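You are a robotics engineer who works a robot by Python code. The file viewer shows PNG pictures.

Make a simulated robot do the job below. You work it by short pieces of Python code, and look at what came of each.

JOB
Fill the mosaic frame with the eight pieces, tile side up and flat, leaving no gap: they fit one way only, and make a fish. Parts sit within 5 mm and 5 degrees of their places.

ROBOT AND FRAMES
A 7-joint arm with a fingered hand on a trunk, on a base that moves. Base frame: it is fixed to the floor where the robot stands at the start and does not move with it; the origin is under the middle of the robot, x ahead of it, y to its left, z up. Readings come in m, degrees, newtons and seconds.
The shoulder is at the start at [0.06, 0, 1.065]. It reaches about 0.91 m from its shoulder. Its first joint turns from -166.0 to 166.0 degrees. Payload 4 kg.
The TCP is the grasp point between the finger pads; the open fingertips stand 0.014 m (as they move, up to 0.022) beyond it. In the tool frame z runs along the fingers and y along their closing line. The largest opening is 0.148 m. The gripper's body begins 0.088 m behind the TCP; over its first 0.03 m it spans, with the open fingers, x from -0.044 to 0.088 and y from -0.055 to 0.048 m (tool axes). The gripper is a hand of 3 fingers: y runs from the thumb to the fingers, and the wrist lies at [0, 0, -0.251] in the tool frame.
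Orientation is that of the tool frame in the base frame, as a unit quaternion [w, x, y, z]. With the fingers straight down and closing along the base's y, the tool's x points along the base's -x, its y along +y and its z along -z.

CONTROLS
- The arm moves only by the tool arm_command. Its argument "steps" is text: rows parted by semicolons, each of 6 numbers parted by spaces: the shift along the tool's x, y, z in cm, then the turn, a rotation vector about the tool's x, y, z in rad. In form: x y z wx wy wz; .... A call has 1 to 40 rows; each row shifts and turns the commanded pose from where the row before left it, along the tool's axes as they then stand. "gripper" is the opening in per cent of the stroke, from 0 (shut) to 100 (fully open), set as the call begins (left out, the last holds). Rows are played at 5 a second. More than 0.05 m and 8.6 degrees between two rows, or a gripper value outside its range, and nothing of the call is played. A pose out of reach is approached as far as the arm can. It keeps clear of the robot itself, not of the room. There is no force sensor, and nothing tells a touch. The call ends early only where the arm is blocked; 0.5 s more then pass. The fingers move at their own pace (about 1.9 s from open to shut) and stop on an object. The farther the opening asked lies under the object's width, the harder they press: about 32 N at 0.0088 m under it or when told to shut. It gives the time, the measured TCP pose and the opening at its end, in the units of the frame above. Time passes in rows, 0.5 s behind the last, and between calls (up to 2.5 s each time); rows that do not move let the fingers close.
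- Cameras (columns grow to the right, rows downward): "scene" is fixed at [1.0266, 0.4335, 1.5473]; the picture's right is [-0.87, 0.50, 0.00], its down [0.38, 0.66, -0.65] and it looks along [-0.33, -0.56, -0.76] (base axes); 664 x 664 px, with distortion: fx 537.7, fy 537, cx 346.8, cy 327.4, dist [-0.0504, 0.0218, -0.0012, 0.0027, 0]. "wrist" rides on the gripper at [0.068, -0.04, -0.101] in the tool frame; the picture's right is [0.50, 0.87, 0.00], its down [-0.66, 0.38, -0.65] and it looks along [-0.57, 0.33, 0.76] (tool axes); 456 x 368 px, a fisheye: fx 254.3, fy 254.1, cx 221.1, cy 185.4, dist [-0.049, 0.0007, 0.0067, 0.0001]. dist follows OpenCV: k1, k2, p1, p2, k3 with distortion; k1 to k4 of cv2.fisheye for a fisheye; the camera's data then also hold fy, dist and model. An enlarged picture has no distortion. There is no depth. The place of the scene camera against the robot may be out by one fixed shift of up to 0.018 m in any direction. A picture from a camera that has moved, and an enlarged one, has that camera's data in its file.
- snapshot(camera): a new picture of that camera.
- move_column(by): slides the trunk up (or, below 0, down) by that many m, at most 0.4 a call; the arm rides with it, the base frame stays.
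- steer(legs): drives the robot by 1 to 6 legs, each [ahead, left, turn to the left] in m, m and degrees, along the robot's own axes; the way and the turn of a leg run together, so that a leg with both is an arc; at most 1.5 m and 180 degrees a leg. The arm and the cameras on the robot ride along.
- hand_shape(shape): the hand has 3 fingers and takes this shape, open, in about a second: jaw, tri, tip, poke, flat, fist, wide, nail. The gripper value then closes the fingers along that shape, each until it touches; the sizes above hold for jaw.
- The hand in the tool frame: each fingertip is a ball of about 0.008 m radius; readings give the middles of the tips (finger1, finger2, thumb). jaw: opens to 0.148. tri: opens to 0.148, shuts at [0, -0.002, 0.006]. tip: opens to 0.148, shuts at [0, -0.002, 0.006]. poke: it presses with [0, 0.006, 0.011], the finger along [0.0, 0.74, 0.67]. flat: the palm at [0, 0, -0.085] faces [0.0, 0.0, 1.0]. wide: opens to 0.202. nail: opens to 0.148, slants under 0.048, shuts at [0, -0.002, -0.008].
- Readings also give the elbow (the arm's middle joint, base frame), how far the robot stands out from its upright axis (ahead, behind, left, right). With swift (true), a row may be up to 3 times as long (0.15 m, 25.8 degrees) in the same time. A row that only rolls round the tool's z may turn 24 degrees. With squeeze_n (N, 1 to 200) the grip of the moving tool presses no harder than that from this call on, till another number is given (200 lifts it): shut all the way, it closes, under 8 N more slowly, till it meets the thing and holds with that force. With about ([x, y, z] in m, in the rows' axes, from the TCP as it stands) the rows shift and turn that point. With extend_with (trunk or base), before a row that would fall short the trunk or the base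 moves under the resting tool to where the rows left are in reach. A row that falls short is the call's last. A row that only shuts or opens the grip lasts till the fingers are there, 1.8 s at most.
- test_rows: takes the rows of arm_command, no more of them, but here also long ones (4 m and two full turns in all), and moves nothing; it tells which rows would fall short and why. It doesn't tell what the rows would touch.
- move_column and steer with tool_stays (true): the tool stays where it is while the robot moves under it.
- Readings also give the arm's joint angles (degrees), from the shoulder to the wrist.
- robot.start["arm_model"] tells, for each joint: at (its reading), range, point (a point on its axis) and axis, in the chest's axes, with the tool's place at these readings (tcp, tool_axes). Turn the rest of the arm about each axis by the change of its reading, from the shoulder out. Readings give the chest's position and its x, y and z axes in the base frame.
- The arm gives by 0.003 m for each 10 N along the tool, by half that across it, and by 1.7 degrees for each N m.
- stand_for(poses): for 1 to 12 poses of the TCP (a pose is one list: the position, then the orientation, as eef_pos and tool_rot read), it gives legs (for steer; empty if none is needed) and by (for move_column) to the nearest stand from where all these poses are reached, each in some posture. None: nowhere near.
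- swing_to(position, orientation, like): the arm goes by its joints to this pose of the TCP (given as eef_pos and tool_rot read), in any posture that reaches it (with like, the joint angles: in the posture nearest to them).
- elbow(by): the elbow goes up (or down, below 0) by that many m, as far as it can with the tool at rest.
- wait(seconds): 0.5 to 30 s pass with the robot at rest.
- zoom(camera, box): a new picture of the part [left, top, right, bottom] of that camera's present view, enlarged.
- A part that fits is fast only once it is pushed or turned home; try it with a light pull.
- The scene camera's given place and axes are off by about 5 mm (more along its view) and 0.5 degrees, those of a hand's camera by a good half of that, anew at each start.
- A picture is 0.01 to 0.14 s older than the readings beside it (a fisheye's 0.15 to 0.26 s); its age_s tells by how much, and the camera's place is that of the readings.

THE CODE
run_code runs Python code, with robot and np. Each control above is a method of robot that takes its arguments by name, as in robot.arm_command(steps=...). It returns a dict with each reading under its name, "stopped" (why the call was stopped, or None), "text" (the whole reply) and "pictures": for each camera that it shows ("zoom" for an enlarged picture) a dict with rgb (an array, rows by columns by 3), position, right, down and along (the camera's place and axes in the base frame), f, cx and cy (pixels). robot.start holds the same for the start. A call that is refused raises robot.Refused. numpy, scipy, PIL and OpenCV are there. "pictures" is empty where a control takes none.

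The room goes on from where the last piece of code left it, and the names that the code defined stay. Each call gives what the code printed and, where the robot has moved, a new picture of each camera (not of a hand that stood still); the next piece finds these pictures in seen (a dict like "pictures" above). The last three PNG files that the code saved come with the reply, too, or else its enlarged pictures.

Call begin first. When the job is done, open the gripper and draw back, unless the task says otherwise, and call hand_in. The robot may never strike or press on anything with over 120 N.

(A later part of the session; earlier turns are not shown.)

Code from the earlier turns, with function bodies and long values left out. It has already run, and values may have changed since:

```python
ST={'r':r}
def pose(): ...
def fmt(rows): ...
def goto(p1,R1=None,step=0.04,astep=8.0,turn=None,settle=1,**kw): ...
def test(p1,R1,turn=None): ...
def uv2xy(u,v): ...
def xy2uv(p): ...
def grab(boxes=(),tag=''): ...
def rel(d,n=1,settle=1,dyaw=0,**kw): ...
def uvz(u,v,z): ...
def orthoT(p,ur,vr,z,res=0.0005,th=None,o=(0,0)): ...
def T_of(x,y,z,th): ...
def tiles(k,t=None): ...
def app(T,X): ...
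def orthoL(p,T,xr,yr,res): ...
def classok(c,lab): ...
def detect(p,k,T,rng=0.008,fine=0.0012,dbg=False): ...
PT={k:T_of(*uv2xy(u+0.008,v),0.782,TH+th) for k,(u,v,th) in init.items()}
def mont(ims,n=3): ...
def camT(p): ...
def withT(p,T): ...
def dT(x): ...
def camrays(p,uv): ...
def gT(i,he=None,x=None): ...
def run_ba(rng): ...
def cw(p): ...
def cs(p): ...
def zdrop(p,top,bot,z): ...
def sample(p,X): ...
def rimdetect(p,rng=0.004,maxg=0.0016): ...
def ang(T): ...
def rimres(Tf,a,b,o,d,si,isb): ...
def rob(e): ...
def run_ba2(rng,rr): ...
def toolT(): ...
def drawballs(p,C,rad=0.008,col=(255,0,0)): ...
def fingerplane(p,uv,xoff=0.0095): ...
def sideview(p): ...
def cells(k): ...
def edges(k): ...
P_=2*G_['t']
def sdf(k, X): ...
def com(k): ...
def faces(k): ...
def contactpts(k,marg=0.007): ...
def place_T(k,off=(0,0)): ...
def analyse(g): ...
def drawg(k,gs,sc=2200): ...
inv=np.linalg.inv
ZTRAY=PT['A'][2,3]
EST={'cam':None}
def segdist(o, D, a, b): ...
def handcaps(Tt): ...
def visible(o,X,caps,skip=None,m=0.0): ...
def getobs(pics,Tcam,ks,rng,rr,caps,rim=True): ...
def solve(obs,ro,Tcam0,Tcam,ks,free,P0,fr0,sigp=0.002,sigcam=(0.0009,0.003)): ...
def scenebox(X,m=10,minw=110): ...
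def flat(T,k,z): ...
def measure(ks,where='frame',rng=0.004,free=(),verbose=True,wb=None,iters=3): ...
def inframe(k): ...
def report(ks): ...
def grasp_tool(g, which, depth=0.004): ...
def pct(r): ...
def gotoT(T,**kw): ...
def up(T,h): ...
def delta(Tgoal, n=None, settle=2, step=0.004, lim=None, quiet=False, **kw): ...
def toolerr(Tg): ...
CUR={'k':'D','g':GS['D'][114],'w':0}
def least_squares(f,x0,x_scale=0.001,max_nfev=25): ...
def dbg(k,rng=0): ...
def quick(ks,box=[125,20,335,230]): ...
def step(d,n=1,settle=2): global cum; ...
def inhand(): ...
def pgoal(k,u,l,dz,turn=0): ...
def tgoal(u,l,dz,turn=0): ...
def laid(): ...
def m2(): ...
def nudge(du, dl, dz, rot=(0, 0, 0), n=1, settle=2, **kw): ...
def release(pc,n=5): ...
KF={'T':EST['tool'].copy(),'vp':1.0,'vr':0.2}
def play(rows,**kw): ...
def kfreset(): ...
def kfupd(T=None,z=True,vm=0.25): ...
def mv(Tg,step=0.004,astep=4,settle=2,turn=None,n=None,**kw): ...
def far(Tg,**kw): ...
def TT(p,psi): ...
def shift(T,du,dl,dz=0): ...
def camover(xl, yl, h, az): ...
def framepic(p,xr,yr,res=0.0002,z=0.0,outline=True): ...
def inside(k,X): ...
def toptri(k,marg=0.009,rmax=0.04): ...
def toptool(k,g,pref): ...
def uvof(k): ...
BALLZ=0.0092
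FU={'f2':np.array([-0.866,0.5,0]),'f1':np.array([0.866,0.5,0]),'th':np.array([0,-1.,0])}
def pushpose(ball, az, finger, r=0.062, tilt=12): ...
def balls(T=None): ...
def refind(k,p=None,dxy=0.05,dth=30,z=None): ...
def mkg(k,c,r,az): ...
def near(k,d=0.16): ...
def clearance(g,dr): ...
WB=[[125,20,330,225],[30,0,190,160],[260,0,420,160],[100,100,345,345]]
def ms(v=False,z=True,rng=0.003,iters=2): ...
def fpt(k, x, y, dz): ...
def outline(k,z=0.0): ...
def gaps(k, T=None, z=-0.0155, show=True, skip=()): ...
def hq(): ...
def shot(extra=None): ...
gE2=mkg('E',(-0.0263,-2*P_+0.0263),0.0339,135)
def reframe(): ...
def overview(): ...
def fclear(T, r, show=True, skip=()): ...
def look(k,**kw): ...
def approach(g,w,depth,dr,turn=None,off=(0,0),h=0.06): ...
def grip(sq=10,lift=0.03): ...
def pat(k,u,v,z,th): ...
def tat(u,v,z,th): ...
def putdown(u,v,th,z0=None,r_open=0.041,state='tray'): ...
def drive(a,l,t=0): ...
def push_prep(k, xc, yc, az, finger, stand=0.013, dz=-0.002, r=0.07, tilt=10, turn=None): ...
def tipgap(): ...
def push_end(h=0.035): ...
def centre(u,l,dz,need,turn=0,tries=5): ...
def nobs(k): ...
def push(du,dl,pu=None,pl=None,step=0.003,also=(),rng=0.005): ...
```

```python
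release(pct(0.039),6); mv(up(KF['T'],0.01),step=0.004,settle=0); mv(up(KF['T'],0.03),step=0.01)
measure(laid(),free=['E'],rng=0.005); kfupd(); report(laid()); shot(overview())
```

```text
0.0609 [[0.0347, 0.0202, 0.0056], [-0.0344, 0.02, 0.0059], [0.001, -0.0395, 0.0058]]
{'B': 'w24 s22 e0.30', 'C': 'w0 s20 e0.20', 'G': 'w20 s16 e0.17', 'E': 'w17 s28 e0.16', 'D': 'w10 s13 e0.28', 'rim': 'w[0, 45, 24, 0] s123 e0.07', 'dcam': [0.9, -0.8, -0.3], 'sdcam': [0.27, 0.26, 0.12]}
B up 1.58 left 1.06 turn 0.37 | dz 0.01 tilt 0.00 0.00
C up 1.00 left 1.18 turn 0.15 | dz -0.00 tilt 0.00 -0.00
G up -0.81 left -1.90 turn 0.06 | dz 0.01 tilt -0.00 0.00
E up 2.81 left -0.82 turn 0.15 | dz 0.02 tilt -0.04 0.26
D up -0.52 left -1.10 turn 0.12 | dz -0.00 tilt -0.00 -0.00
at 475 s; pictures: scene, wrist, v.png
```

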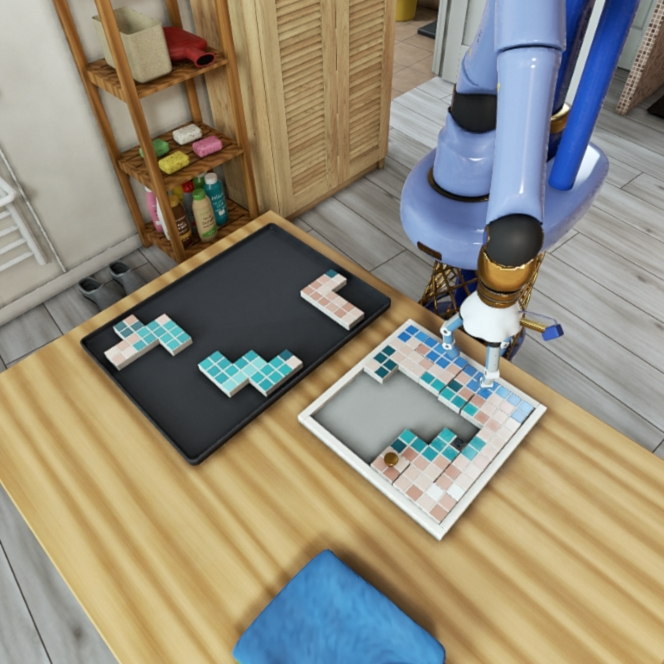

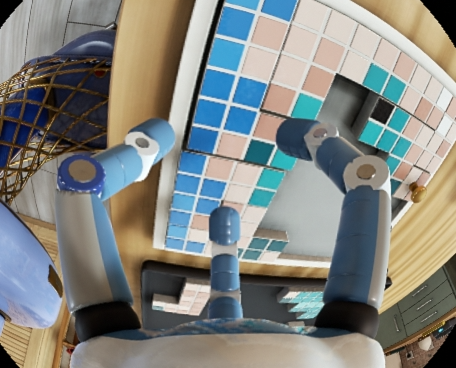

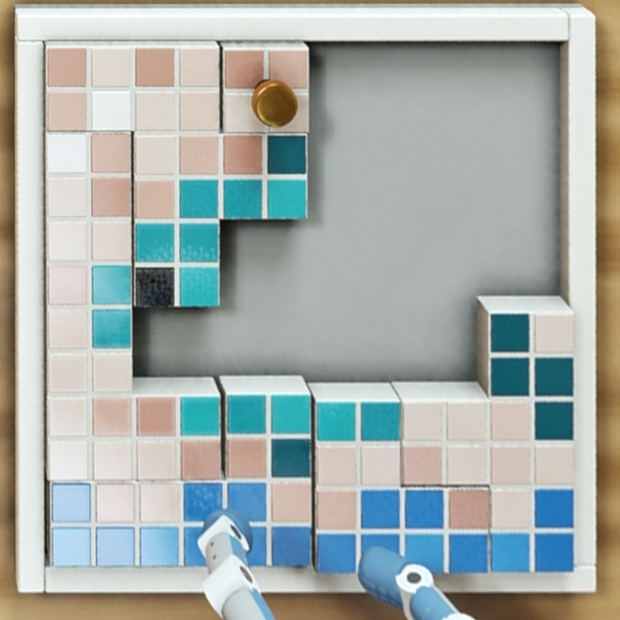

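```python
push_prep('B',4*P_,0.058,0,'f2',stand=0.011)
mv(shift(KF['T'],7.2-tipgap(),0),step=0.003,settle=0); push(-1.6-inframe('B')[0],0,step=0.0015,also=['E'])
if inframe('B')[0]>-1.3: push(-1.9-inframe('B')[0],0,step=0.0015,also=['E'])
push_end()
push_prep('D',4*P_,4.72*P_,0,'f2',stand=0.011)
mv(shift(KF['T'],7.2-tipgap(),0),step=0.003,settle=0); push(-0.8,0,pu=-0.4,step=0.0015)
push_end(); shot(overview())
```

```text
fingers (side, height): [('f1', {'E': (7.7, 8.2), 'rim': (-3.0, 13.6)}), ('f2', {'B': (11.5, -10.0)}), ('th', {'E': (6.5, 8.2), 'rim': (-2.5, 13.6)})]
far err mm [-0.6 -3.7  0.7] yaw -13.9 joints [-20.3, 42.7, 25.5, 96.1, -12.8, 52.5, -9.9]
far err mm [-0.5 -1.  -2. ] yaw -14.0 joints [-21.7, 46.0, 24.0, 95.7, -14.2, 49.6, -9.0]
{'B': 'w24 s21 e0.30', 'C': 'w4 s38 e0.22', 'G': 'w3 s24 e0.14', 'E': 'w32 s22 e0.12', 'D': 'w1 s26 e0.26', 'rim': 'w[0, 48, 42, 3] s169 e0.16', 'dcam': [0.4, -0.0, 0.1], 'sdcam': [0.22, 0.21, 0.11]}
tool-goal mm [ 0.64 -0.01 -1.22] deg [-0.23 -0.21 -0.01]
tool-goal mm [0.38 2.24 0.74] deg [-0.2  -0.25 -0.02]
tip to piece 11.93
B up 1.42 left 0.83 turn 0.28 | dz -0.02 tilt 0.00 -0.00
E up 2.60 left -0.90 turn 0.17 | dz -0.02 tilt -0.00 0.00
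   gaps {'up': (0.45, 'C'), 'down': (-0.05, 'E'), 'left': (-0.25, 'rim'), 'right': (1.05, 'C')}
seen 37 tip to piece 5.31 frame [ 0.6878 -0.1112] 16.51
B up -1.90 left 1.01 turn 0.12 | dz 0.00 tilt -0.00 0.00
E up -0.86 left -0.73 turn -0.07 | dz 0.01 tilt -0.01 -0.00
   gaps {'up': (4.1, 'C'), 'down': (-0.15, 'E'), 'left': (-0.2, 'rim'), 'right': (1.25, 'C')}
seen 38 tip to piece 6.07 frame [ 0.6875 -0.1111] 16.57
{'B': 'w27 s19 e0.26', 'C': 'w5 s36 e0.20', 'G': 'w7 s24 e0.17', 'E': 'w35 s23 e0.08', 'D': 'w2 s27 e0.31', 'rim': 'w[0, 2, 50, 5] s135 e0.18', 'dcam': [-0.4, 0.9, 1.0], 'sdcam': [0.23, 0.23, 0.12]}
B up -1.92 left 0.95 turn 0.06 | dz -0.02 tilt 0.00 0.00
C up 1.35 left 0.87 turn 0.04 | dz -0.01 tilt -0.00 -0.00
G up -0.69 left -1.90 turn -0.00 | dz 0.02 tilt -0.00 0.00
E up -0.86 left -0.75 turn -0.08 | dz -0.00 tilt -0.01 -0.00
D up -0.54 left -1.12 turn -0.00 | dz 0.00 tilt 0.00 0.00
   fingers (side, height): [('f1', {'G': (5.1, 8.2), 'rim': (-4.8, 13.6)}), ('f2', {'D': (11.5, -10.0)}), ('th', {'D': (7.1, 8.2), 'rim': (-5.1, 13.6)})]
far err mm [-0.6  4.6 -2.1] yaw -13.9 joints [-1.1, 33.2, 26.9, 114.7, -13.5, 44.8, -23.6]
far err mm [ 0.1 -1.8 -0.6] yaw -13.4 joints [-2.3, 36.1, 24.9, 115.7, -15.8, 41.1, -22.7]
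{'B': 'w0 s28 e0.29', 'C': 'w0 s34 e0.16', 'G': 'w21 s23 e0.11', 'E': 'w6 s32 e0.14', 'D': 'w28 s8 e0.16', 'rim': 'w[0, 9, 0, 42] s145 e0.21', 'dcam': [0.2, 1.0, -0.1], 'sdcam': [0.27, 0.32, 0.14]}
tool-goal mm [-0.35 -1.12  0.57] deg [ 0.03 -0.26  0.41]
tool-goal mm [ 0.93 -1.26  1.37] deg [-0.   -0.21 -0.16]
tip to piece 11.24
D up -0.35 left -1.06 turn -0.02 | dz 0.01 tilt -0.00 -0.00
   gaps {'up': (10, ''), 'down': (0.7, 'rim'), 'left': (0.05, 'G'), 'right': (-0.05, 'rim')}
seen 33 tip to piece 7.32 frame [ 0.6875 -0.1111] 16.55
{'B': 'w0 s30 e0.34', 'C': 'w0 s35 e0.20', 'G': 'w24 s24 e0.12', 'E': 'w7 s31 e0.12', 'D': 'w31 s13 e0.17', 'rim': 'w[0, 6, 0, 52] s140 e0.19', 'dcam': [-0.5, 0.8, -0.1], 'sdcam': [0.3, 0.34, 0.13]}
B up -2.04 left 1.05 turn 0.04 | dz 0.00 tilt 0.00 0.00
C up 1.25 left 0.97 turn 0.08 | dz -0.00 tilt -0.00 -0.00
G up -0.72 left -1.99 turn -0.08 | dz 0.01 tilt -0.00 0.00
E up -0.94 left -0.77 turn -0.10 | dz 0.01 tilt -0.00 0.00
D up -0.39 left -1.11 turn -0.03 | dz 0.00 tilt -0.00 -0.00
at 494 s; pictures: scene, wrist, v.png
```

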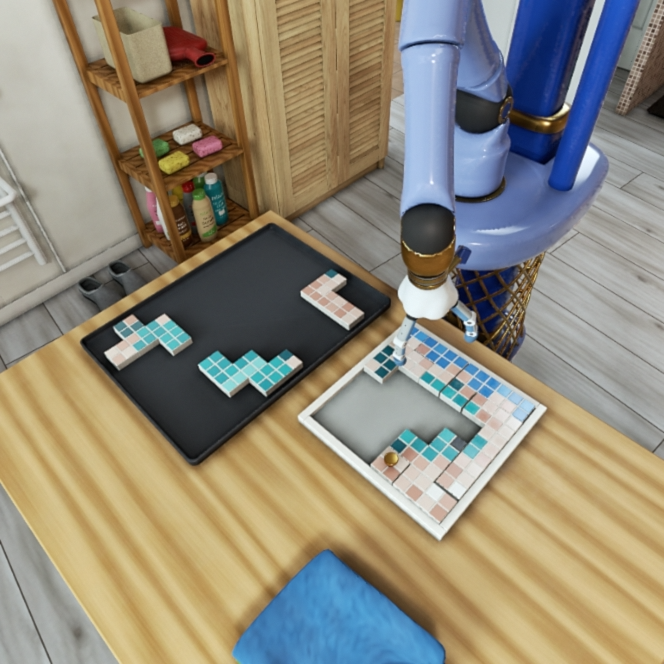

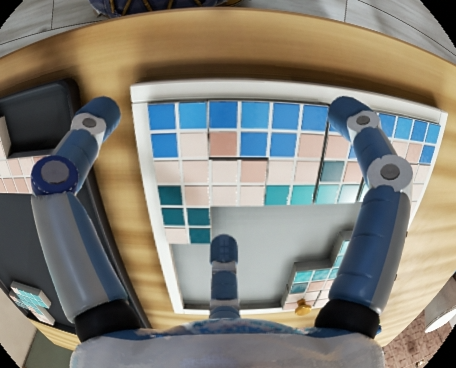

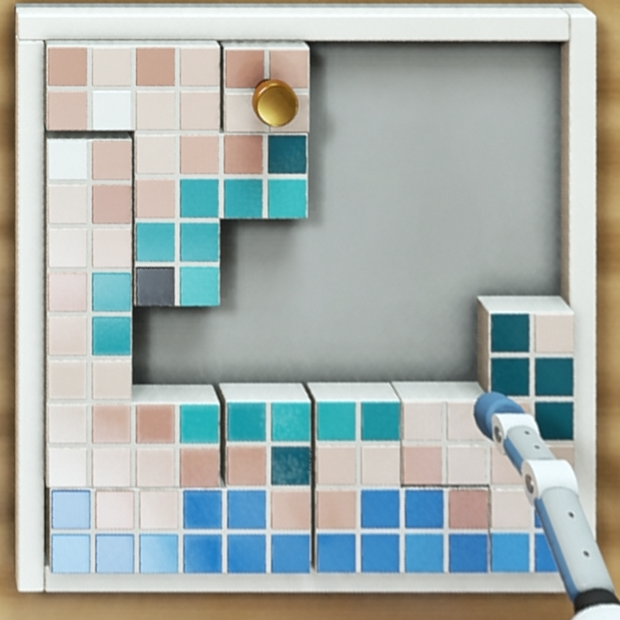

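```python
gF=mkg('F',(-0.0263,-3*P_+0.0263),0.0339,135); print(sdf('F',gF['Q']))
mv(up(KF['T'],0.04),step=0.02,settle=0)
far(up(PT['F']@grasp_tool(gF,1,0),0.08),settle=0,gripper=pct(0.041))
approach(gF,1,0.001,0.007); grip(11,lift=0.028)
if app(PT['F'],np.r_[com('F'),0])[2]-ZTRAY>0.022:
    mv(up(KF['T'],0.045),step=0.012,settle=0); fclear(tgoal(-3,0,7),0.04)
    far(tgoal(-6,-3,68),step=0.025,settle=0); far(tgoal(-6,-4,28),step=0.012,settle=3)
    ms(True,rng=0.006,iters=3); inhand(); gaps('F')
shot()
```

```text
[0.00694342 0.00694489 0.00694489]
far err mm [ 0.7 -0.5 -0.8] yaw -118.8 joints [10.5, 21.7, -3.2, 124.9, 2.5, 33.6, 30.6]
   fingers (side, height): [('f1', {'F': (13.7, -12.2)}), ('f2', {'F': (13.7, -12.2)}), ('th', {'F': (11.9, -12.2)})]
far err mm [ 0.4 -1.4 -0.4] yaw -118.7 joints [10.6, 24.6, -3.0, 125.4, 2.8, 30.3, 30.3]
far err mm [-1.  -1.9  0.8] yaw -118.7 joints [11.3, 30.8, -2.5, 125.9, 3.5, 23.5, 29.3]
{'F': 'w20 s11 e0.18', 'dcam': [-0.6, -0.3, -0.6], 'sdcam': [0.39, 0.42, 0.36]}
tool-goal mm [-2.18  0.08  1.25] deg [0.08 0.32 0.13]
tool-goal mm [ 0.68 -0.07  0.12] deg [0.13 0.26 0.14]
tool-goal mm [ 1.75  0.25 -1.3 ] deg [-0.3  -0.02  0.17]
tool-goal mm [ 0.43  0.36 -0.68] deg [-0.3  -0.06  0.1 ]
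0.05 [[0.0279, 0.0167, 0.0058], [-0.0284, 0.0165, 0.0055], [0.0005, -0.0316, 0.0058]]
in hand: shift mm [-0.4  0.8] rot deg [-0.18  0.02  0.14] tip depth [2.1 1.8 2. ] tip gap [5.4 5.2 5.3] open 0.05
{'F': 'w14 s9 e0.24', 'dcam': [-0.6, -1.6, -0.3], 'sdcam': [0.46, 0.38, 0.84]}
in hand: shift mm [-0.5  0.3] rot deg [-0.41  0.12  0.34] tip depth [2.1 0.5 1.9] tip gap [5.1 5.2 5. ] open 0.0502
height 0.02877542070334338
   fingers (side, height): [('f1', {'rim': (-4.6, -1.4)}), ('f2', {'rim': (-2.2, -1.2)}), ('th', {})]
far err mm [ 0.4  0.3 -1.2] yaw -118.3 joints [-15.1, 47.4, -2.8, 78.9, 2.6, 54.1, 57.3]
far err mm [ 1.9 -0.5 -1.4] yaw -118.3 joints [-13.7, 51.3, -1.1, 79.3, 1.2, 49.6, 58.0]
{'B': 'w0 s12 e0.31', 'C': 'w0 s17 e0.19', 'G': 'w1 s11 e0.12', 'E': 'w0 s15 e0.11', 'D': 'w2 s14 e0.24', 'F': 'w14 s15 e0.22', 'rim': 'w[31, 0, 0, 0] s68 e0.07', 'dcam': [-1.4, -0.7, -0.2], 'sdcam': [0.27, 0.34, 0.27]}
F up -5.55 left -3.51 turn -0.18 | dz 27.00 tilt -0.08 0.06
in hand: shift mm [-0.4 -0.5] rot deg [-0.25  0.12  0.27] tip depth [1.4 0.5 1.8] tip gap [5.8 5.8 6.2] open 0.0503
   gaps {'up': (6.35, 'rim'), 'down': (10, ''), 'left': (4.55, 'o'), 'right': (-2.6, 'rim')}
at 515 s; pictures: scene, wrist, v.png
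```

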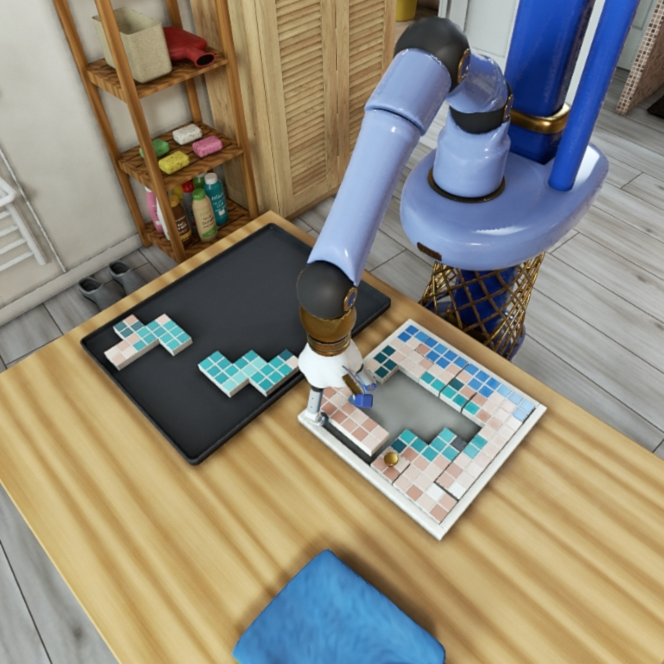

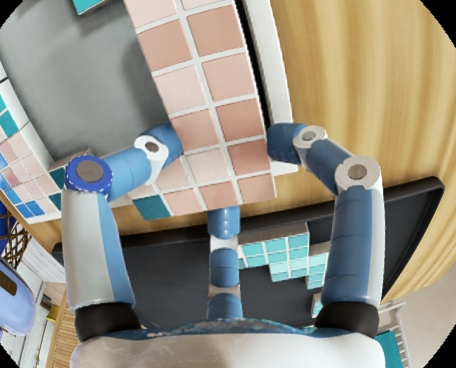

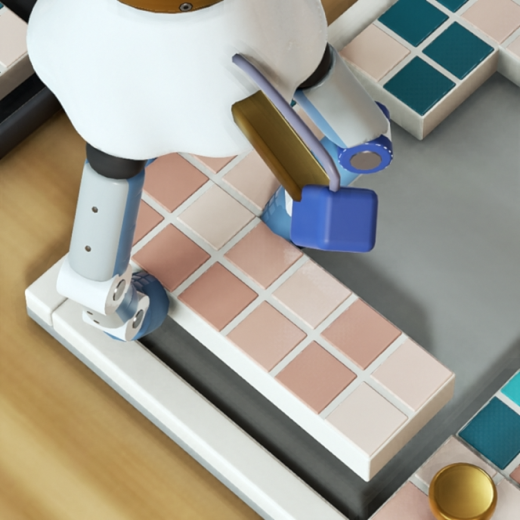

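```python
mv(tgoal(-4,-2.8,18.5),step=0.004,settle=1); ms(); g=gaps('F')
if g['left'][0]>2:
    mv(tgoal(-4,-2.0,13.0),step=0.002); ms(); gaps('F'); inhand()
    if centre(-4,0.2,12.3,0.65):
        mv(tgoal(-4,0.2,8.4),step=0.002); ms(z=False); gaps('F'); inhand()
shot()
```

```text
F up -4.61 left -2.06 turn -0.10 | dz 18.51 tilt -0.63 0.20
   gaps {'up': (5.55, 'rim'), 'down': (10, ''), 'left': (3.25, 'o'), 'right': (-1.25, 'rim')}
F up -4.60 left -1.98 turn 0.35 | dz 13.10 tilt 0.34 0.17
   gaps {'up': (5.35, 'rim'), 'down': (10, ''), 'left': (2.7, 'o'), 'right': (-1.15, 'rim')}
in hand: shift mm [-0.4 -0.5] rot deg [-0.3  -0.18  0.3 ] tip depth [1.2 0.6 1.6] tip gap [5.8 5.8 6.3] open 0.0503
F up -3.78 left 0.22 turn 0.33 | dz 12.05 tilt 0.62 0.17
   gaps {'up': (4.55, 'rim'), 'down': (10, ''), 'left': (0.45, 'o'), 'right': (1.15, 'rim')}
F up -3.26 left -0.06 turn -0.12 | dz 12.03 tilt 0.02 -0.24
   gaps {'up': (4.1, 'rim'), 'down': (10, ''), 'left': (1.05, 'o'), 'right': (0.95, 'rim')}
F up -3.39 left 0.77 turn -0.10 | dz 9.40 tilt -0.05 -0.19
   gaps {'up': (4.25, 'rim'), 'down': (10, ''), 'left': (0.25, 'o'), 'right': (1.75, 'rim')}
in hand: shift mm [-0.3 -0.6] rot deg [-0.34 -0.02  0.16] tip depth [1.3 0.5 1.6] tip gap [5.5 5.9 6.2] open 0.0503
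at 519 s; pictures: scene, wrist, v.png
```

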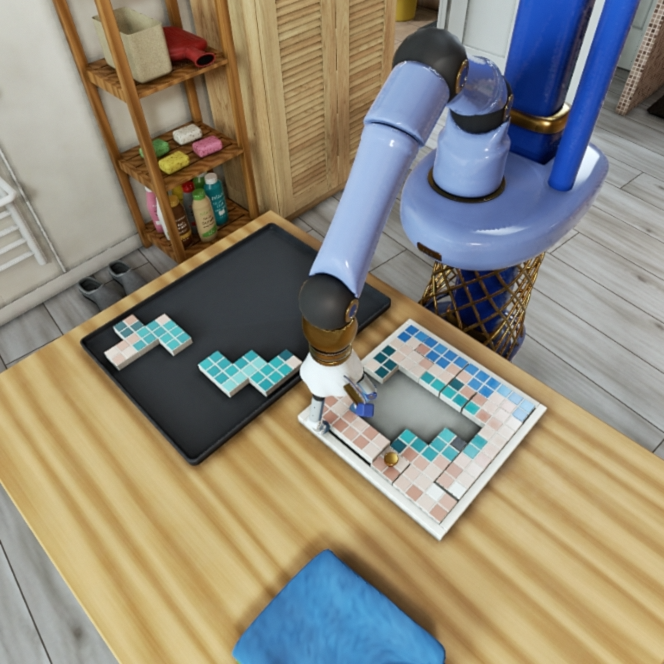

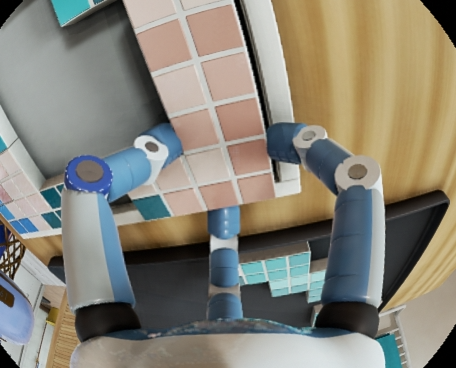

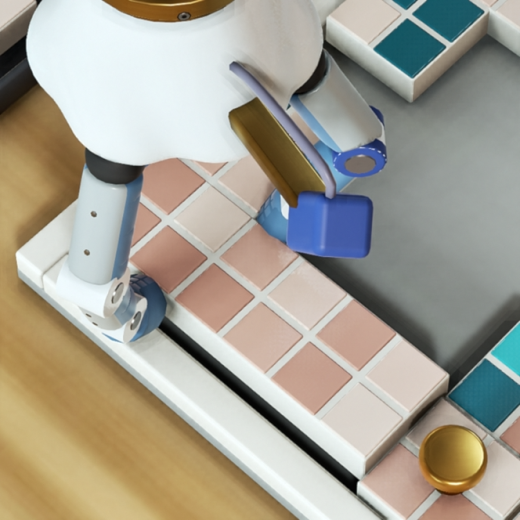

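```python
mv(tgoal(-3,0.0,8.0),step=0.002); ms(z=False); g=gaps('F'); fclear(EST['tool'],0.039)
release(pct(0.039),6); mv(up(KF['T'],0.01),step=0.004,settle=0); mv(up(KF['T'],0.022),step=0.01)
measure(laid(),free=['F'],rng=0.005); kfupd(); report(['F']); assert abs(inframe('F')[3])<1.2 and max(np.abs(inframe('F')[4:]))<1.0
push_prep('F',P_,5*P_,135,'th',stand=0.0155,r=0.06,tilt=12)
def ballin(k): 
    b=app(EST['tool'],FU[CUR['finger']]*CUR['r']+[0,0,BALLZ]); q=app(place_T(k)@inv(PT[k]),b); return (3*P_-q[:2])*1000
print(ballin('F'),'corner at',P_*1000-0.5,5*P_*1000+0.5); shot()
```

```text
F up -3.35 left 0.81 turn -0.12 | dz 9.53 tilt -0.06 -0.17
   gaps {'up': (4.2, 'rim'), 'down': (10, ''), 'left': (0.2, 'o'), 'right': (1.8, 'rim')}
   fingers (side, height): [('f1', {'rim': (-5.4, 1.5)}), ('f2', {'rim': (-3.3, 1.3)}), ('th', {})]
0.062 [[0.034, 0.0181, 0.0061], [-0.0332, 0.019, 0.0061], [0.0001, -0.0393, 0.0063]]
{'B': 'w0 s14 e0.28', 'C': 'w1 s17 e0.17', 'G': 'w2 s12 e0.13', 'E': 'w0 s15 e0.11', 'F': 'w16 s19 e0.19', 'D': 'w2 s12 e0.34', 'rim': 'w[26, 0, 0, 34] s76 e0.06', 'dcam': [-0.7, -1.7, 1.0], 'sdcam': [0.28, 0.36, 0.24]}
F up -3.11 left 0.52 turn 0.25 | dz -0.32 tilt -0.38 -0.31
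   fingers (side, height): [('f1', {}), ('f2', {}), ('th', {'F': (11.4, -9.7)})]
far err mm [-0.5 -0.1  1.2] yaw -118.2 joints [-22.5, 47.8, -8.8, 83.8, -5.6, 43.4, 66.3]
far err mm [ 1.1 -1.1  0.3] yaw -118.2 joints [-22.4, 49.3, -8.8, 83.6, -5.5, 42.1, 66.4]
{'B': 'w0 s27 e0.31', 'C': 'w0 s35 e0.19', 'G': 'w0 s23 e0.14', 'E': 'w0 s31 e0.12', 'F': 'w19 s21 e0.17', 'D': 'w0 s25 e0.29', 'rim': 'w[20, 0, 0, 31] s119 e0.07', 'dcam': [-0.4, -1.2, -0.5], 'sdcam': [0.35, 0.41, 0.3]}
tool-goal mm [0.08 0.85 0.66] deg [0.45 0.29 0.19]
tool-goal mm [0.11 1.28 0.2 ] deg [-0.   -0.06  0.21]
tip to piece 11.59
[ 54.91433976 207.00538493] corner at 43.32750002431613 219.63750012158064
at 528 s; pictures: scene, wrist, v.png
```

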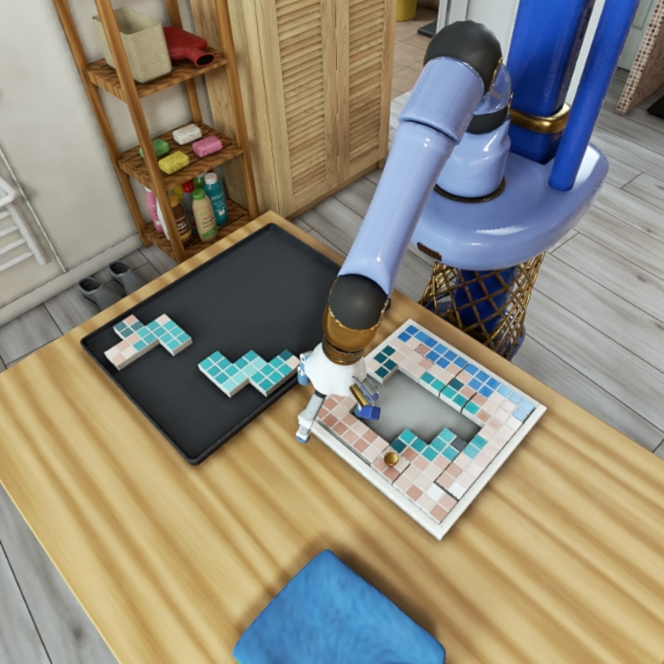

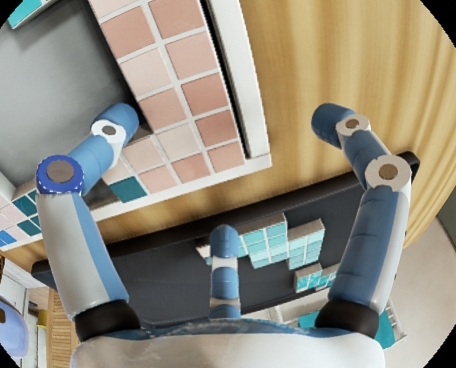

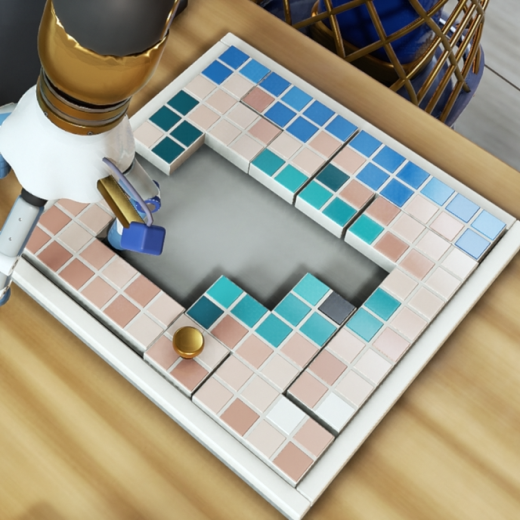

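```python
push(7.5,-5.5,pu=2.5,pl=0,step=0.002); print(ballin('F'))
for i in range(3):
    e=inframe('F')
    if e[0]>0.6 and e[1]<-0.6: break
    b=ballin('F'); fu=max(0,b[0]-43.3-6.8); fr=max(0,219.6-b[1]-6.8)
    push(fu+max(0,1.0-e[0]),-fr-max(0,1.0+e[1]),pu=1.0-e[0],pl=-1-e[1],step=0.0015); print(ballin('F'))
push_end(); shot(overview())
```

```text
F up -1.30 left -0.52 turn 0.49 | dz -0.01 tilt 0.00 -0.00
   gaps {'up': (1.9, 'rim'), 'down': (10, ''), 'left': (1.3, 'o'), 'right': (0.05, 'rim')}
seen 35 tip to piece 6.9 frame [ 0.6881 -0.111 ] 16.64
[ 50.22676877 212.24242187]
F up 0.60 left -1.38 turn -0.05 | dz 0.01 tilt -0.00 -0.00
   gaps {'up': (0.35, 'rim'), 'down': (10, ''), 'left': (2.4, 'o'), 'right': (-0.35, 'rim')}
seen 35 tip to piece 5.42 frame [ 0.6882 -0.111 ] 16.64
[ 48.75212844 212.49584166]
{'B': 'w0 s29 e0.28', 'C': 'w0 s34 e0.17', 'G': 'w0 s23 e0.09', 'E': 'w0 s31 e0.11', 'F': 'w16 s24 e0.22', 'D': 'w0 s26 e0.30', 'rim': 'w[14, 0, 0, 28] s102 e0.16', 'dcam': [-1.5, -0.7, -0.9], 'sdcam': [0.4, 0.45, 0.33]}
B up -2.59 left 1.07 turn 0.01 | dz 0.00 tilt -0.00 0.00
C up 0.63 left 0.87 turn 0.07 | dz -0.00 tilt 0.00 -0.00
G up -1.47 left -1.92 turn -0.08 | dz 0.00 tilt -0.00 0.00
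E up -1.55 left -0.71 turn -0.18 | dz 0.00 tilt -0.00 0.00
F up 0.63 left -1.29 turn -0.00 | dz 0.01 tilt -0.00 -0.00
D up -1.26 left -1.11 turn -0.03 | dz 0.00 tilt 0.00 0.00
at 532 s; pictures: scene, wrist, v.png
```

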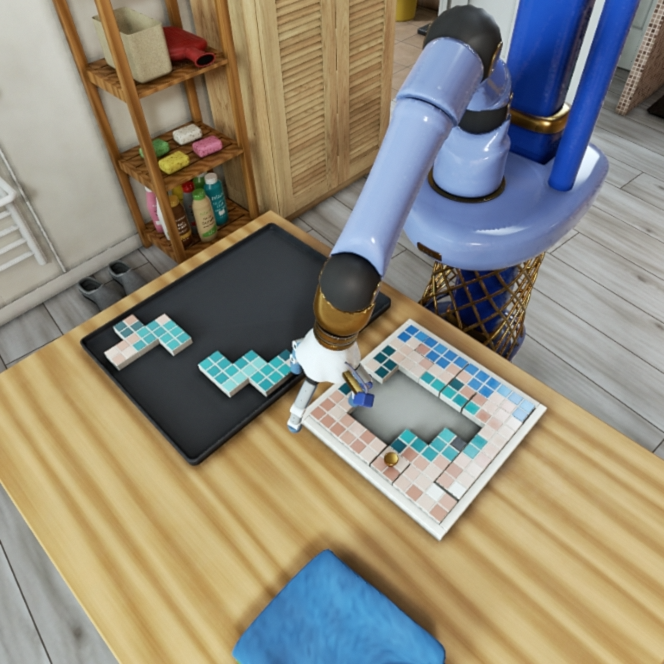

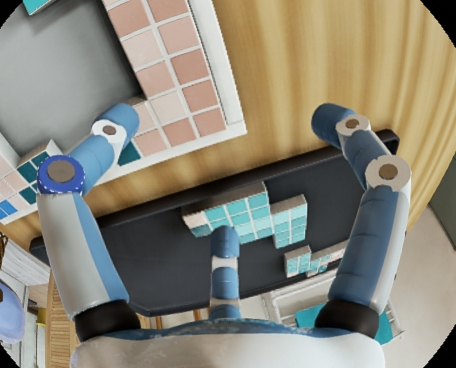

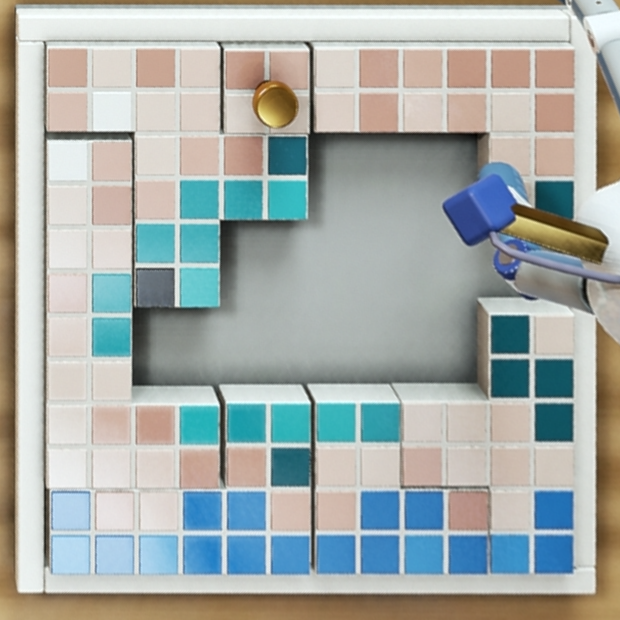

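```python
_rimdetect=rimdetect
def rimdetect(p,rng=0.004,maxg=0.0016): return [o for o in _rimdetect(p,rng,maxg) if o['kind']=='b']
mv(up(KF['T'],0.04),step=0.02,settle=0)
gH=mkg('H',(-0.0606,-0.0606),0.0344,45); print(sdf('H',gH['Q']))
far(up(PT['H']@grasp_tool(gH,0,0),0.085),settle=2,gripper=pct(0.0464),turn=150)
reframe(); measure(laid(),rng=0.003,wb=WB[:1]); report(laid())
approach(gH,0,0.001,0.012,off=(-0.0054,-0.0054)); shot()
```

```text
[0.00805197 0.00667285 0.00667285]
far err mm [-0.7 -1.5  0.8] yaw 31.0 joints [22.4, 53.2, 32.4, 72.6, -29.3, 62.3, -90.6]
frame [ 0.68823632 -0.11147735] 16.525687575311963 w[0, 0, 0, 0] s36 e0.02
{'B': 'w0 s28 e0.28', 'C': 'w0 s34 e0.19', 'G': 'w0 s23 e0.13', 'E': 'w0 s31 e0.12', 'F': 'w2 s26 e0.24', 'D': 'w0 s28 e0.35', 'rim': 'w[8, 0, 0, 0] s72 e0.05', 'dcam': [-0.1, 0.4, -0.1], 'sdcam': [0.7, 0.65, 0.86]}
B up -2.66 left 1.40 turn 0.10 | dz 0.00 tilt -0.00 0.00
C up 0.59 left 1.32 turn 0.14 | dz -0.00 tilt 0.00 -0.00
G up -1.39 left -1.73 turn 0.01 | dz 0.00 tilt -0.00 0.00
E up -1.58 left -0.51 turn -0.09 | dz 0.00 tilt -0.00 0.00
F up 0.63 left -0.82 turn 0.10 | dz 0.00 tilt -0.00 -0.00
D up -1.10 left -0.81 turn 0.08 | dz 0.00 tilt 0.00 0.00
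   fingers (side, height): [('f1', {'H': (10.7, -12.2)}), ('f2', {'H': (11.1, -12.2)}), ('th', {'H': (10.7, -12.2)})]
far err mm [1.6 1.9 0.9] yaw 31.1 joints [22.9, 54.9, 31.6, 74.4, -30.1, 58.6, -90.5]
far err mm [ 2.7 -0.7 -2.1] yaw 31.1 joints [22.2, 59.0, 29.8, 74.6, -31.5, 54.2, -89.8]
{'H': 'w18 s15 e0.14', 'dcam': [0.6, -0.5, -0.9], 'sdcam': [0.37, 0.39, 0.3]}
tool-goal mm [ 1.18 -0.83 -2.08] deg [ 0.21 -0.32 -0.11]
tool-goal mm [-0.07  0.63  1.28] deg [ 0.12 -0.31 -0.11]
tool-goal mm [0.26 1.54 1.08] deg [0.14 0.19 0.23]
tool-goal mm [ 0.21 -0.11  0.79] deg [0.07 0.25 0.24]
at 544 s; pictures: scene, wrist, v.png
```

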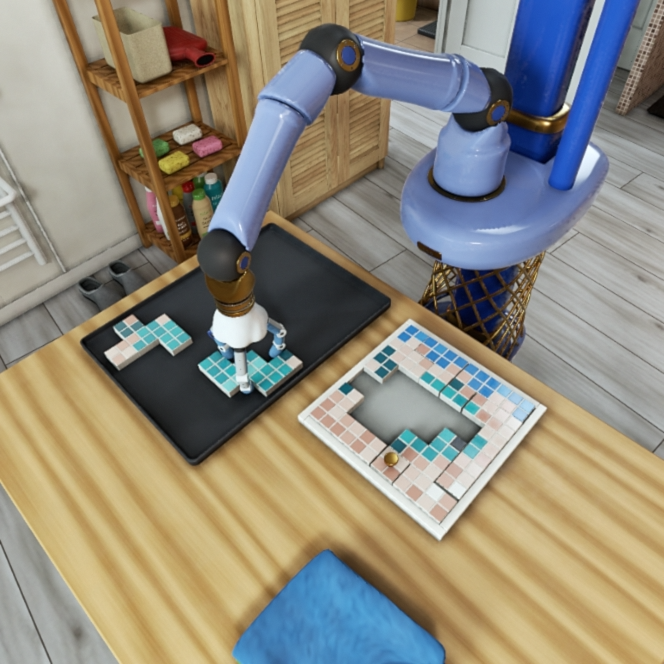

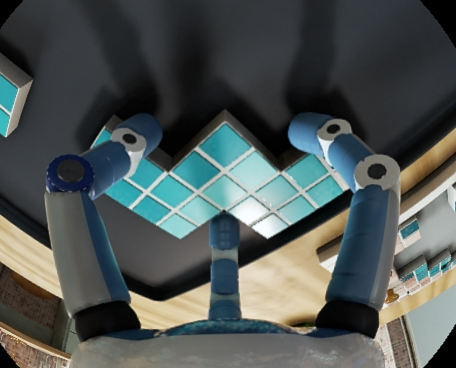

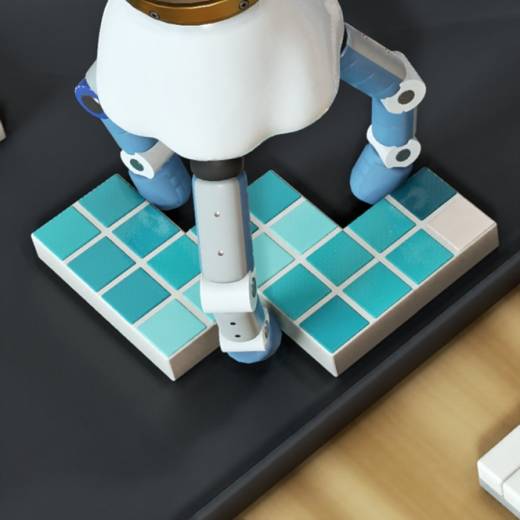

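```python
T1=PT['H']@T_of(-0.0022,-0.0022,0,0)@grasp_tool(gH,0,0.0015)
mv(T1,gripper=pct(0.040),n=3,settle=3); look('H',rng=0.004,verbose=False); kfupd(); toolerr(T1)
grip(10,lift=0.028); print(ST['r']['fingertips'])
if app(PT['H'],np.r_[com('H'),0])[2]-ZTRAY>0.022:
    mv(up(KF['T'],0.045),step=0.012,settle=0); fclear(tgoal(-0.6,-32,1),0.0344); fclear(tgoal(-0.6,-32,1),0.040)
    far(tgoal(-0.6,-32,72),step=0.025,settle=0,turn=-180); far(tgoal(-0.6,-32,30),step=0.012,settle=3)
    ms(True,rng=0.006,iters=3); inhand(); gaps('H')
shot()
```

```text
tool-goal mm [-0.26  0.72  0.66] deg [0.06 0.2  0.18]
0.0489 [[0.0271, 0.0163, 0.0051], [-0.0293, 0.017, 0.0063], [0.0002, -0.0313, 0.0061]]
in hand: shift mm [-2.4  2.1] rot deg [ 0.14 -0.25 -0.26] tip depth [-0.   1.4  1.2] tip gap [5.6 5.  6.4] open 0.0489
{'H': 'w7 s12 e0.11', 'dcam': [1.1, 0.5, -0.1], 'sdcam': [0.38, 0.72, 0.4]}
in hand: shift mm [-2.4  2.4] rot deg [-0.03  0.   -0.1 ] tip depth [0.3 1.6 1.3] tip gap [5.5 4.8 6.7] open 0.0488
height 0.027483135177101103
[[0.0271, 0.0163, 0.0051], [-0.0286, 0.019, 0.0064], [0.0002, -0.0313, 0.0061]]
   fingers (side, height): [('f1', {}), ('f2', {}), ('th', {})]
   fingers (side, height): [('f1', {}), ('f2', {}), ('th', {})]
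far err mm [ 0.6 -1.2 -2.6] yaw -148.9 joints [-31.7, 41.1, -8.3, 91.2, 7.5, 48.4, 96.6]
far err mm [ 0.4 -1.2 -2.3] yaw -148.6 joints [-31.3, 45.4, -7.7, 91.9, 8.2, 43.4, 95.8]
{'B': 'w12 s12 e0.30', 'C': 'w10 s23 e0.13', 'G': 'w7 s0 e0.08', 'E': 'w1 s14 e0.14', 'F': 'w7 s13 e0.28', 'D': 'w5 s2 e0.29', 'H': 'w10 s8 e0.12', 'rim': 'w[24, 0, 20, 13] s38 e0.11', 'dcam': [-0.3, -0.8, 0.7], 'sdcam': [0.17, 0.18, 0.09]}
H up 0.00 left -32.62 turn 0.10 | dz 28.28 tilt 1.10 0.13
in hand: shift mm [-2.4  3.2] rot deg [ 1.08  0.4  -0.25] tip depth [0.1 0.  1.1] tip gap [5.4 5.6 6.3] open 0.0494
   gaps {'up': (1.75, 'F'), 'down': (2.0, 'G'), 'left': (10, ''), 'right': (10, '')}
at 558 s; pictures: scene, wrist, v.png
```

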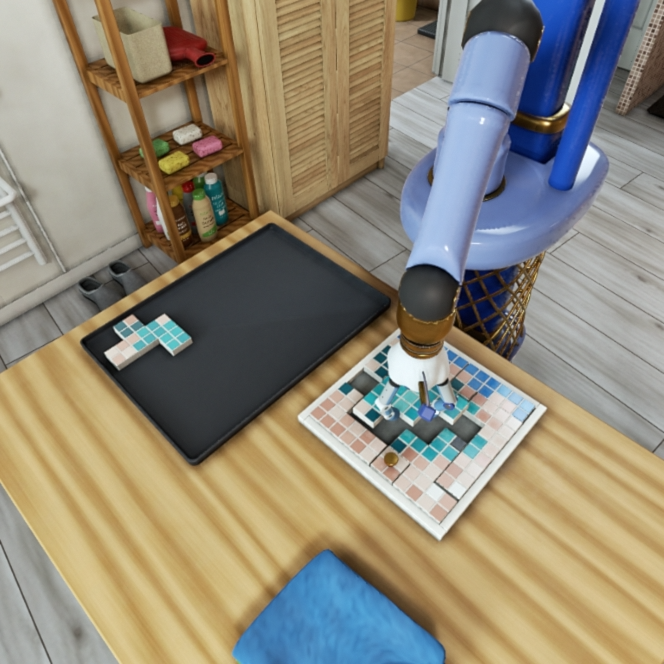

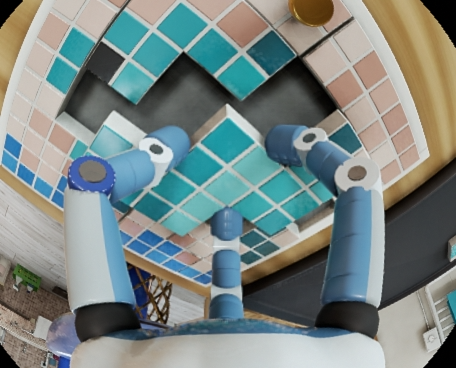

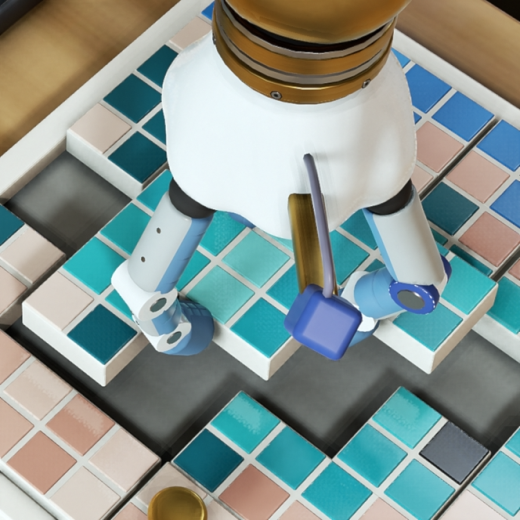

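```python
if centre(-0.1,-32,18.3,1.1):
    mv(tgoal(-0.1,-32,13),step=0.0018); ms(); g=gaps('H'); inhand()
    if abs(inframe('H')[3]-13)<1.5 and max(np.abs(inframe('H')[4:]))<1.0:
        mv(tgoal(-0.1,-32,6),step=0.003); ms(); gaps('H')
        mv(tgoal(-0.1,-31,1.0),step=0.002); ms(z=False); gaps('H'); inhand(); fclear(EST['tool'],0.039)
shot()
```

```text
H up -0.53 left -31.92 turn 0.22 | dz 19.23 tilt -0.05 -0.19
   gaps {'up': (2.05, 'F'), 'down': (1.35, 'G'), 'left': (10, ''), 'right': (10, '')}
H up 0.74 left -31.76 turn 0.32 | dz 14.05 tilt -0.20 -0.51
   gaps {'up': (0.8, 'F'), 'down': (2.5, 'G'), 'left': (10, ''), 'right': (10, '')}
in hand: shift mm [-2.2  3. ] rot deg [ 0.79  0.63 -0.5 ] tip depth [0.4 0.1 1.1] tip gap [5.2 5.8 6. ] open 0.0494
H up -0.37 left -32.26 turn -0.16 | dz 4.77 tilt 0.09 -0.36
   gaps {'up': (2.05, 'C'), 'down': (1.95, 'G'), 'left': (10, ''), 'right': (10, '')}
H up -0.38 left -30.87 turn -0.10 | dz 0.93 tilt -0.20 0.31
   gaps {'up': (2.2, 'F'), 'down': (1.55, 'G'), 'left': (10, ''), 'right': (10, '')}
in hand: shift mm [-2.6  3.6] rot deg [ 1.03  0.24 -0.55] tip depth [ 1.3 -0.6  0.4] tip gap [5.6 5.3 6.7] open 0.049
   fingers (side, height): [('f1', {}), ('f2', {}), ('th', {})]
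at 563 s; pictures: scene, wrist, v.png
```

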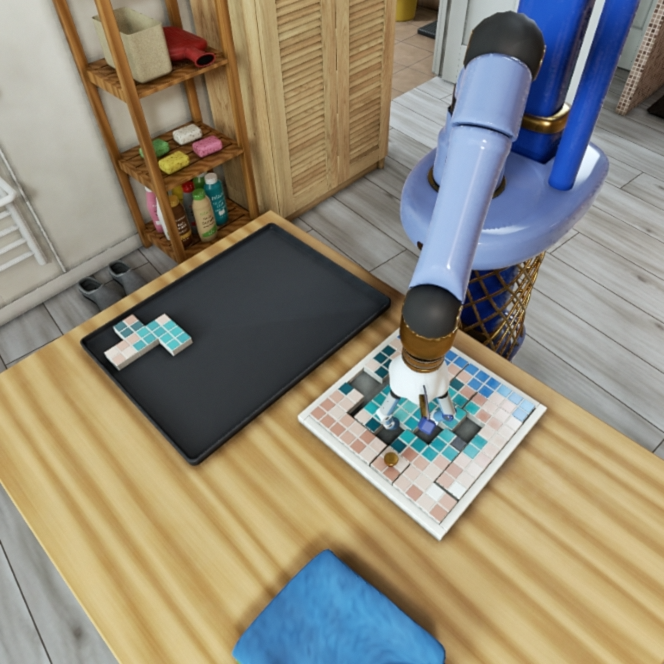

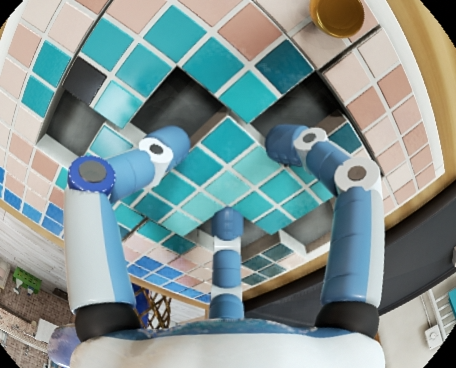

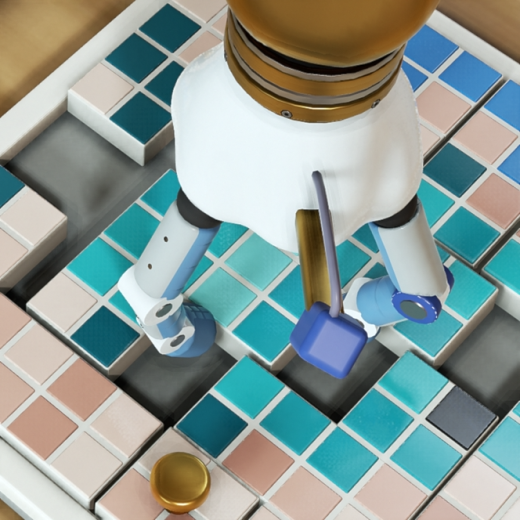

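```python
release(pct(0.0405),6); mv(up(KF['T'],0.012),step=0.003,settle=0); mv(up(KF['T'],0.022),step=0.01)
measure(laid(),free=['H'],rng=0.005); kfupd(); report(['H']); assert nobs('H')>12 and abs(inframe('H')[3])<1.2
push_prep('H',2.65*P_,4*P_,-90,'f2',stand=0.012,r=0.05,tilt=14)
mv(shift(KF['T'],0,tipgap()-7.2),step=0.003,settle=0); push(0,10,step=0.002); shot()
```

```text
0.0653 [[0.0352, 0.0194, 0.0059], [-0.0348, 0.0205, 0.006], [0.0001, -0.04, 0.0063]]
{'B': 'w12 s12 e0.26', 'H': 'w16 s14 e0.15', 'C': 'w10 s26 e0.13', 'G': 'w13 s0 e0.13', 'E': 'w1 s13 e0.12', 'F': 'w9 s14 e0.27', 'D': 'w6 s6 e0.17', 'rim': 'w[25, 0, 21, 16] s38 e0.10', 'dcam': [-0.7, -0.5, -1.9], 'sdcam': [0.18, 0.18, 0.08]}
H up -0.95 left -31.42 turn -0.29 | dz 0.35 tilt 0.22 0.10
   fingers (side, height): [('f1', {'H': (15.0, 7.8)}), ('f2', {'H': (12.5, -10.3), 'D': (15.2, -10.0)}), ('th', {'H': (-15.0, 7.8), 'G': (16.0, 8.1)})]
far err mm [ 0.1 -0.5  2.4] yaw -104.2 joints [-6.4, 38.1, 13.2, 101.8, 8.9, 36.8, 40.4]
far err mm [ 1.2 -2.7 -0.5] yaw -104.5 joints [-6.3, 41.6, 13.1, 101.9, 9.0, 33.4, 39.5]
{'B': 'w8 s27 e0.27', 'H': 'w29 s28 e0.11', 'C': 'w16 s34 e0.16', 'G': 'w3 s6 e0.19', 'E': 'w11 s30 e0.12', 'F': 'w9 s25 e0.22', 'D': 'w8 s2 e0.29', 'rim': 'w[23, 17, 0, 21] s38 e0.06', 'dcam': [-0.4, -1.0, -1.6], 'sdcam': [0.19, 0.15, 0.08]}
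tool-goal mm [-0.21 -1.38 -0.67] deg [-0.01  0.06 -0.09]
tool-goal mm [-1.49  1.69 -0.47] deg [ 0.01  0.03 -0.1 ]
tip to piece 10.58
H up -1.60 left -21.54 turn 0.18 | dz 0.02 tilt -0.00 0.00
   gaps {'up': (3.25, 'F'), 'down': (0.55, 'G'), 'left': (10, ''), 'right': (10, '')}
seen 50 tip to piece 6.96 frame [ 0.6879 -0.1114] 16.47
at 575 s; pictures: scene, wrist, v.png
```

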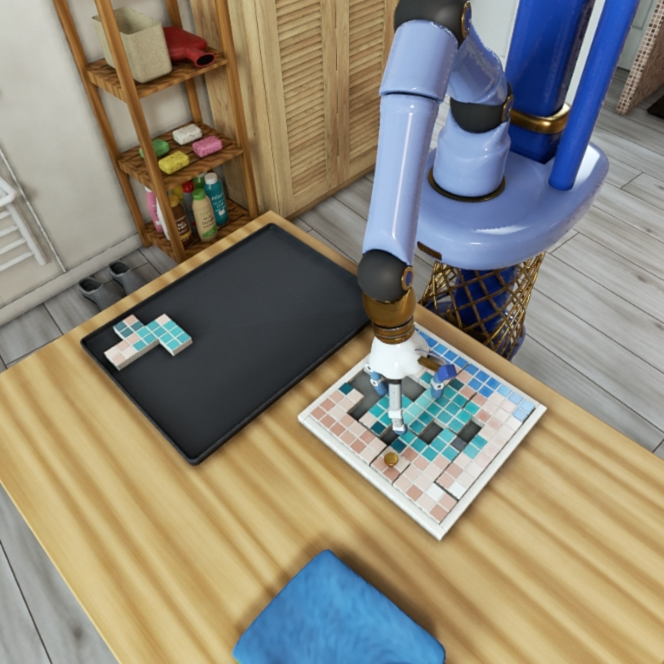

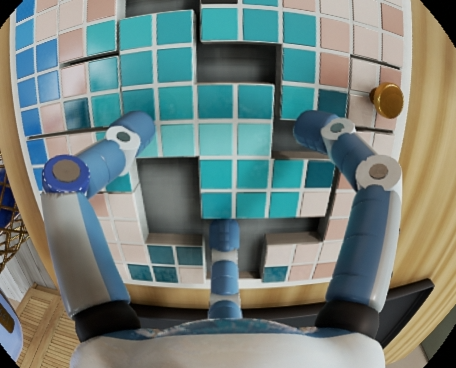

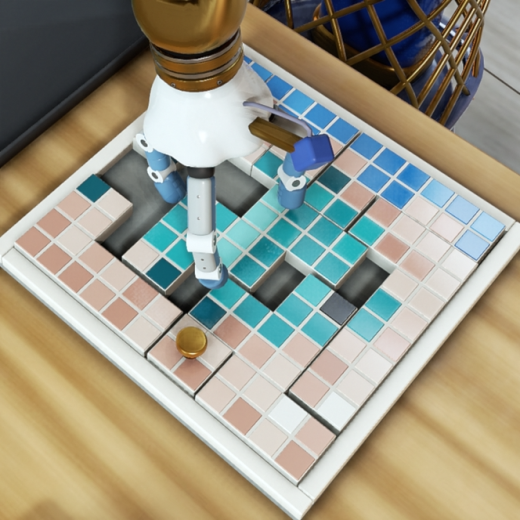

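```python
push(3.0,19.5,step=0.002)
push(0.5,1.9-inframe('H')[1],pu=0,step=0.0015)
if inframe('H')[1]<1.3: push(0.3,2.1-inframe('H')[1],pu=0,step=0.0015)
push_end(); gaps('H',z=0); print('hole for A'); gaps('A',pgoal('A',0,0,0),z=0); shot(overview())
```

```text
H up -0.74 left -2.79 turn 1.85 | dz 0.01 tilt 0.00 0.00
   gaps {'up': (0.8, 'F'), 'down': (0.25, 'B'), 'left': (2.75, 'C'), 'right': (10, '')}
seen 51 tip to piece 7.36 frame [ 0.6878 -0.1114] 16.49
H up -0.60 left -0.04 turn 1.69 | dz 0.01 tilt 0.00 0.00
   gaps {'up': (0.85, 'F'), 'down': (0.55, 'B'), 'left': (0.2, 'C'), 'right': (10, '')}
seen 51 tip to piece 5.65 frame [ 0.6878 -0.1114] 16.51
H up 0.28 left 2.33 turn 0.01 | dz -0.01 tilt 0.00 0.00
   gaps {'up': (0.75, 'o'), 'down': (2.6, 'E'), 'left': (0.05, 'C'), 'right': (10, '')}
seen 47 tip to piece 5.92 frame [ 0.6879 -0.1114] 16.52
{'B': 'w14 s25 e0.28', 'H': 'w31 s30 e0.11', 'C': 'w26 s34 e0.17', 'G': 'w2 s4 e0.11', 'E': 'w13 s24 e0.09', 'F': 'w11 s26 e0.25', 'D': 'w13 s0 e0.31', 'rim': 'w[17, 18, 14, 23] s48 e0.06', 'dcam': [0.2, -1.2, -1.0], 'sdcam': [0.18, 0.14, 0.07]}
B up -2.39 left 1.50 turn 0.13 | dz -0.00 tilt -0.00 0.01
H up 0.28 left 2.28 turn 0.02 | dz -0.00 tilt 0.00 0.00
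C up 0.84 left 1.48 turn 0.14 | dz -0.01 tilt -0.00 -0.00
G up -0.99 left -1.89 turn -0.07 | dz 0.00 tilt -0.00 -0.00
E up -1.32 left -0.58 turn -0.10 | dz 0.00 tilt -0.00 0.00
F up 0.84 left -0.88 turn 0.13 | dz 0.00 tilt -0.00 -0.00
D up -0.94 left -0.81 turn 0.13 | dz 0.01 tilt -0.00 -0.00
   gaps {'up': (0.75, 'o'), 'down': (2.65, 'E'), 'left': (0.05, 'C'), 'right': (10, '')}
hole for A
   gaps {'up': (1.3, 'H'), 'down': (1.9, 'D'), 'left': (3.3, 'H'), 'right': (1.05, 'rim')}
at 582 s; pictures: scene, wrist, v.png
```

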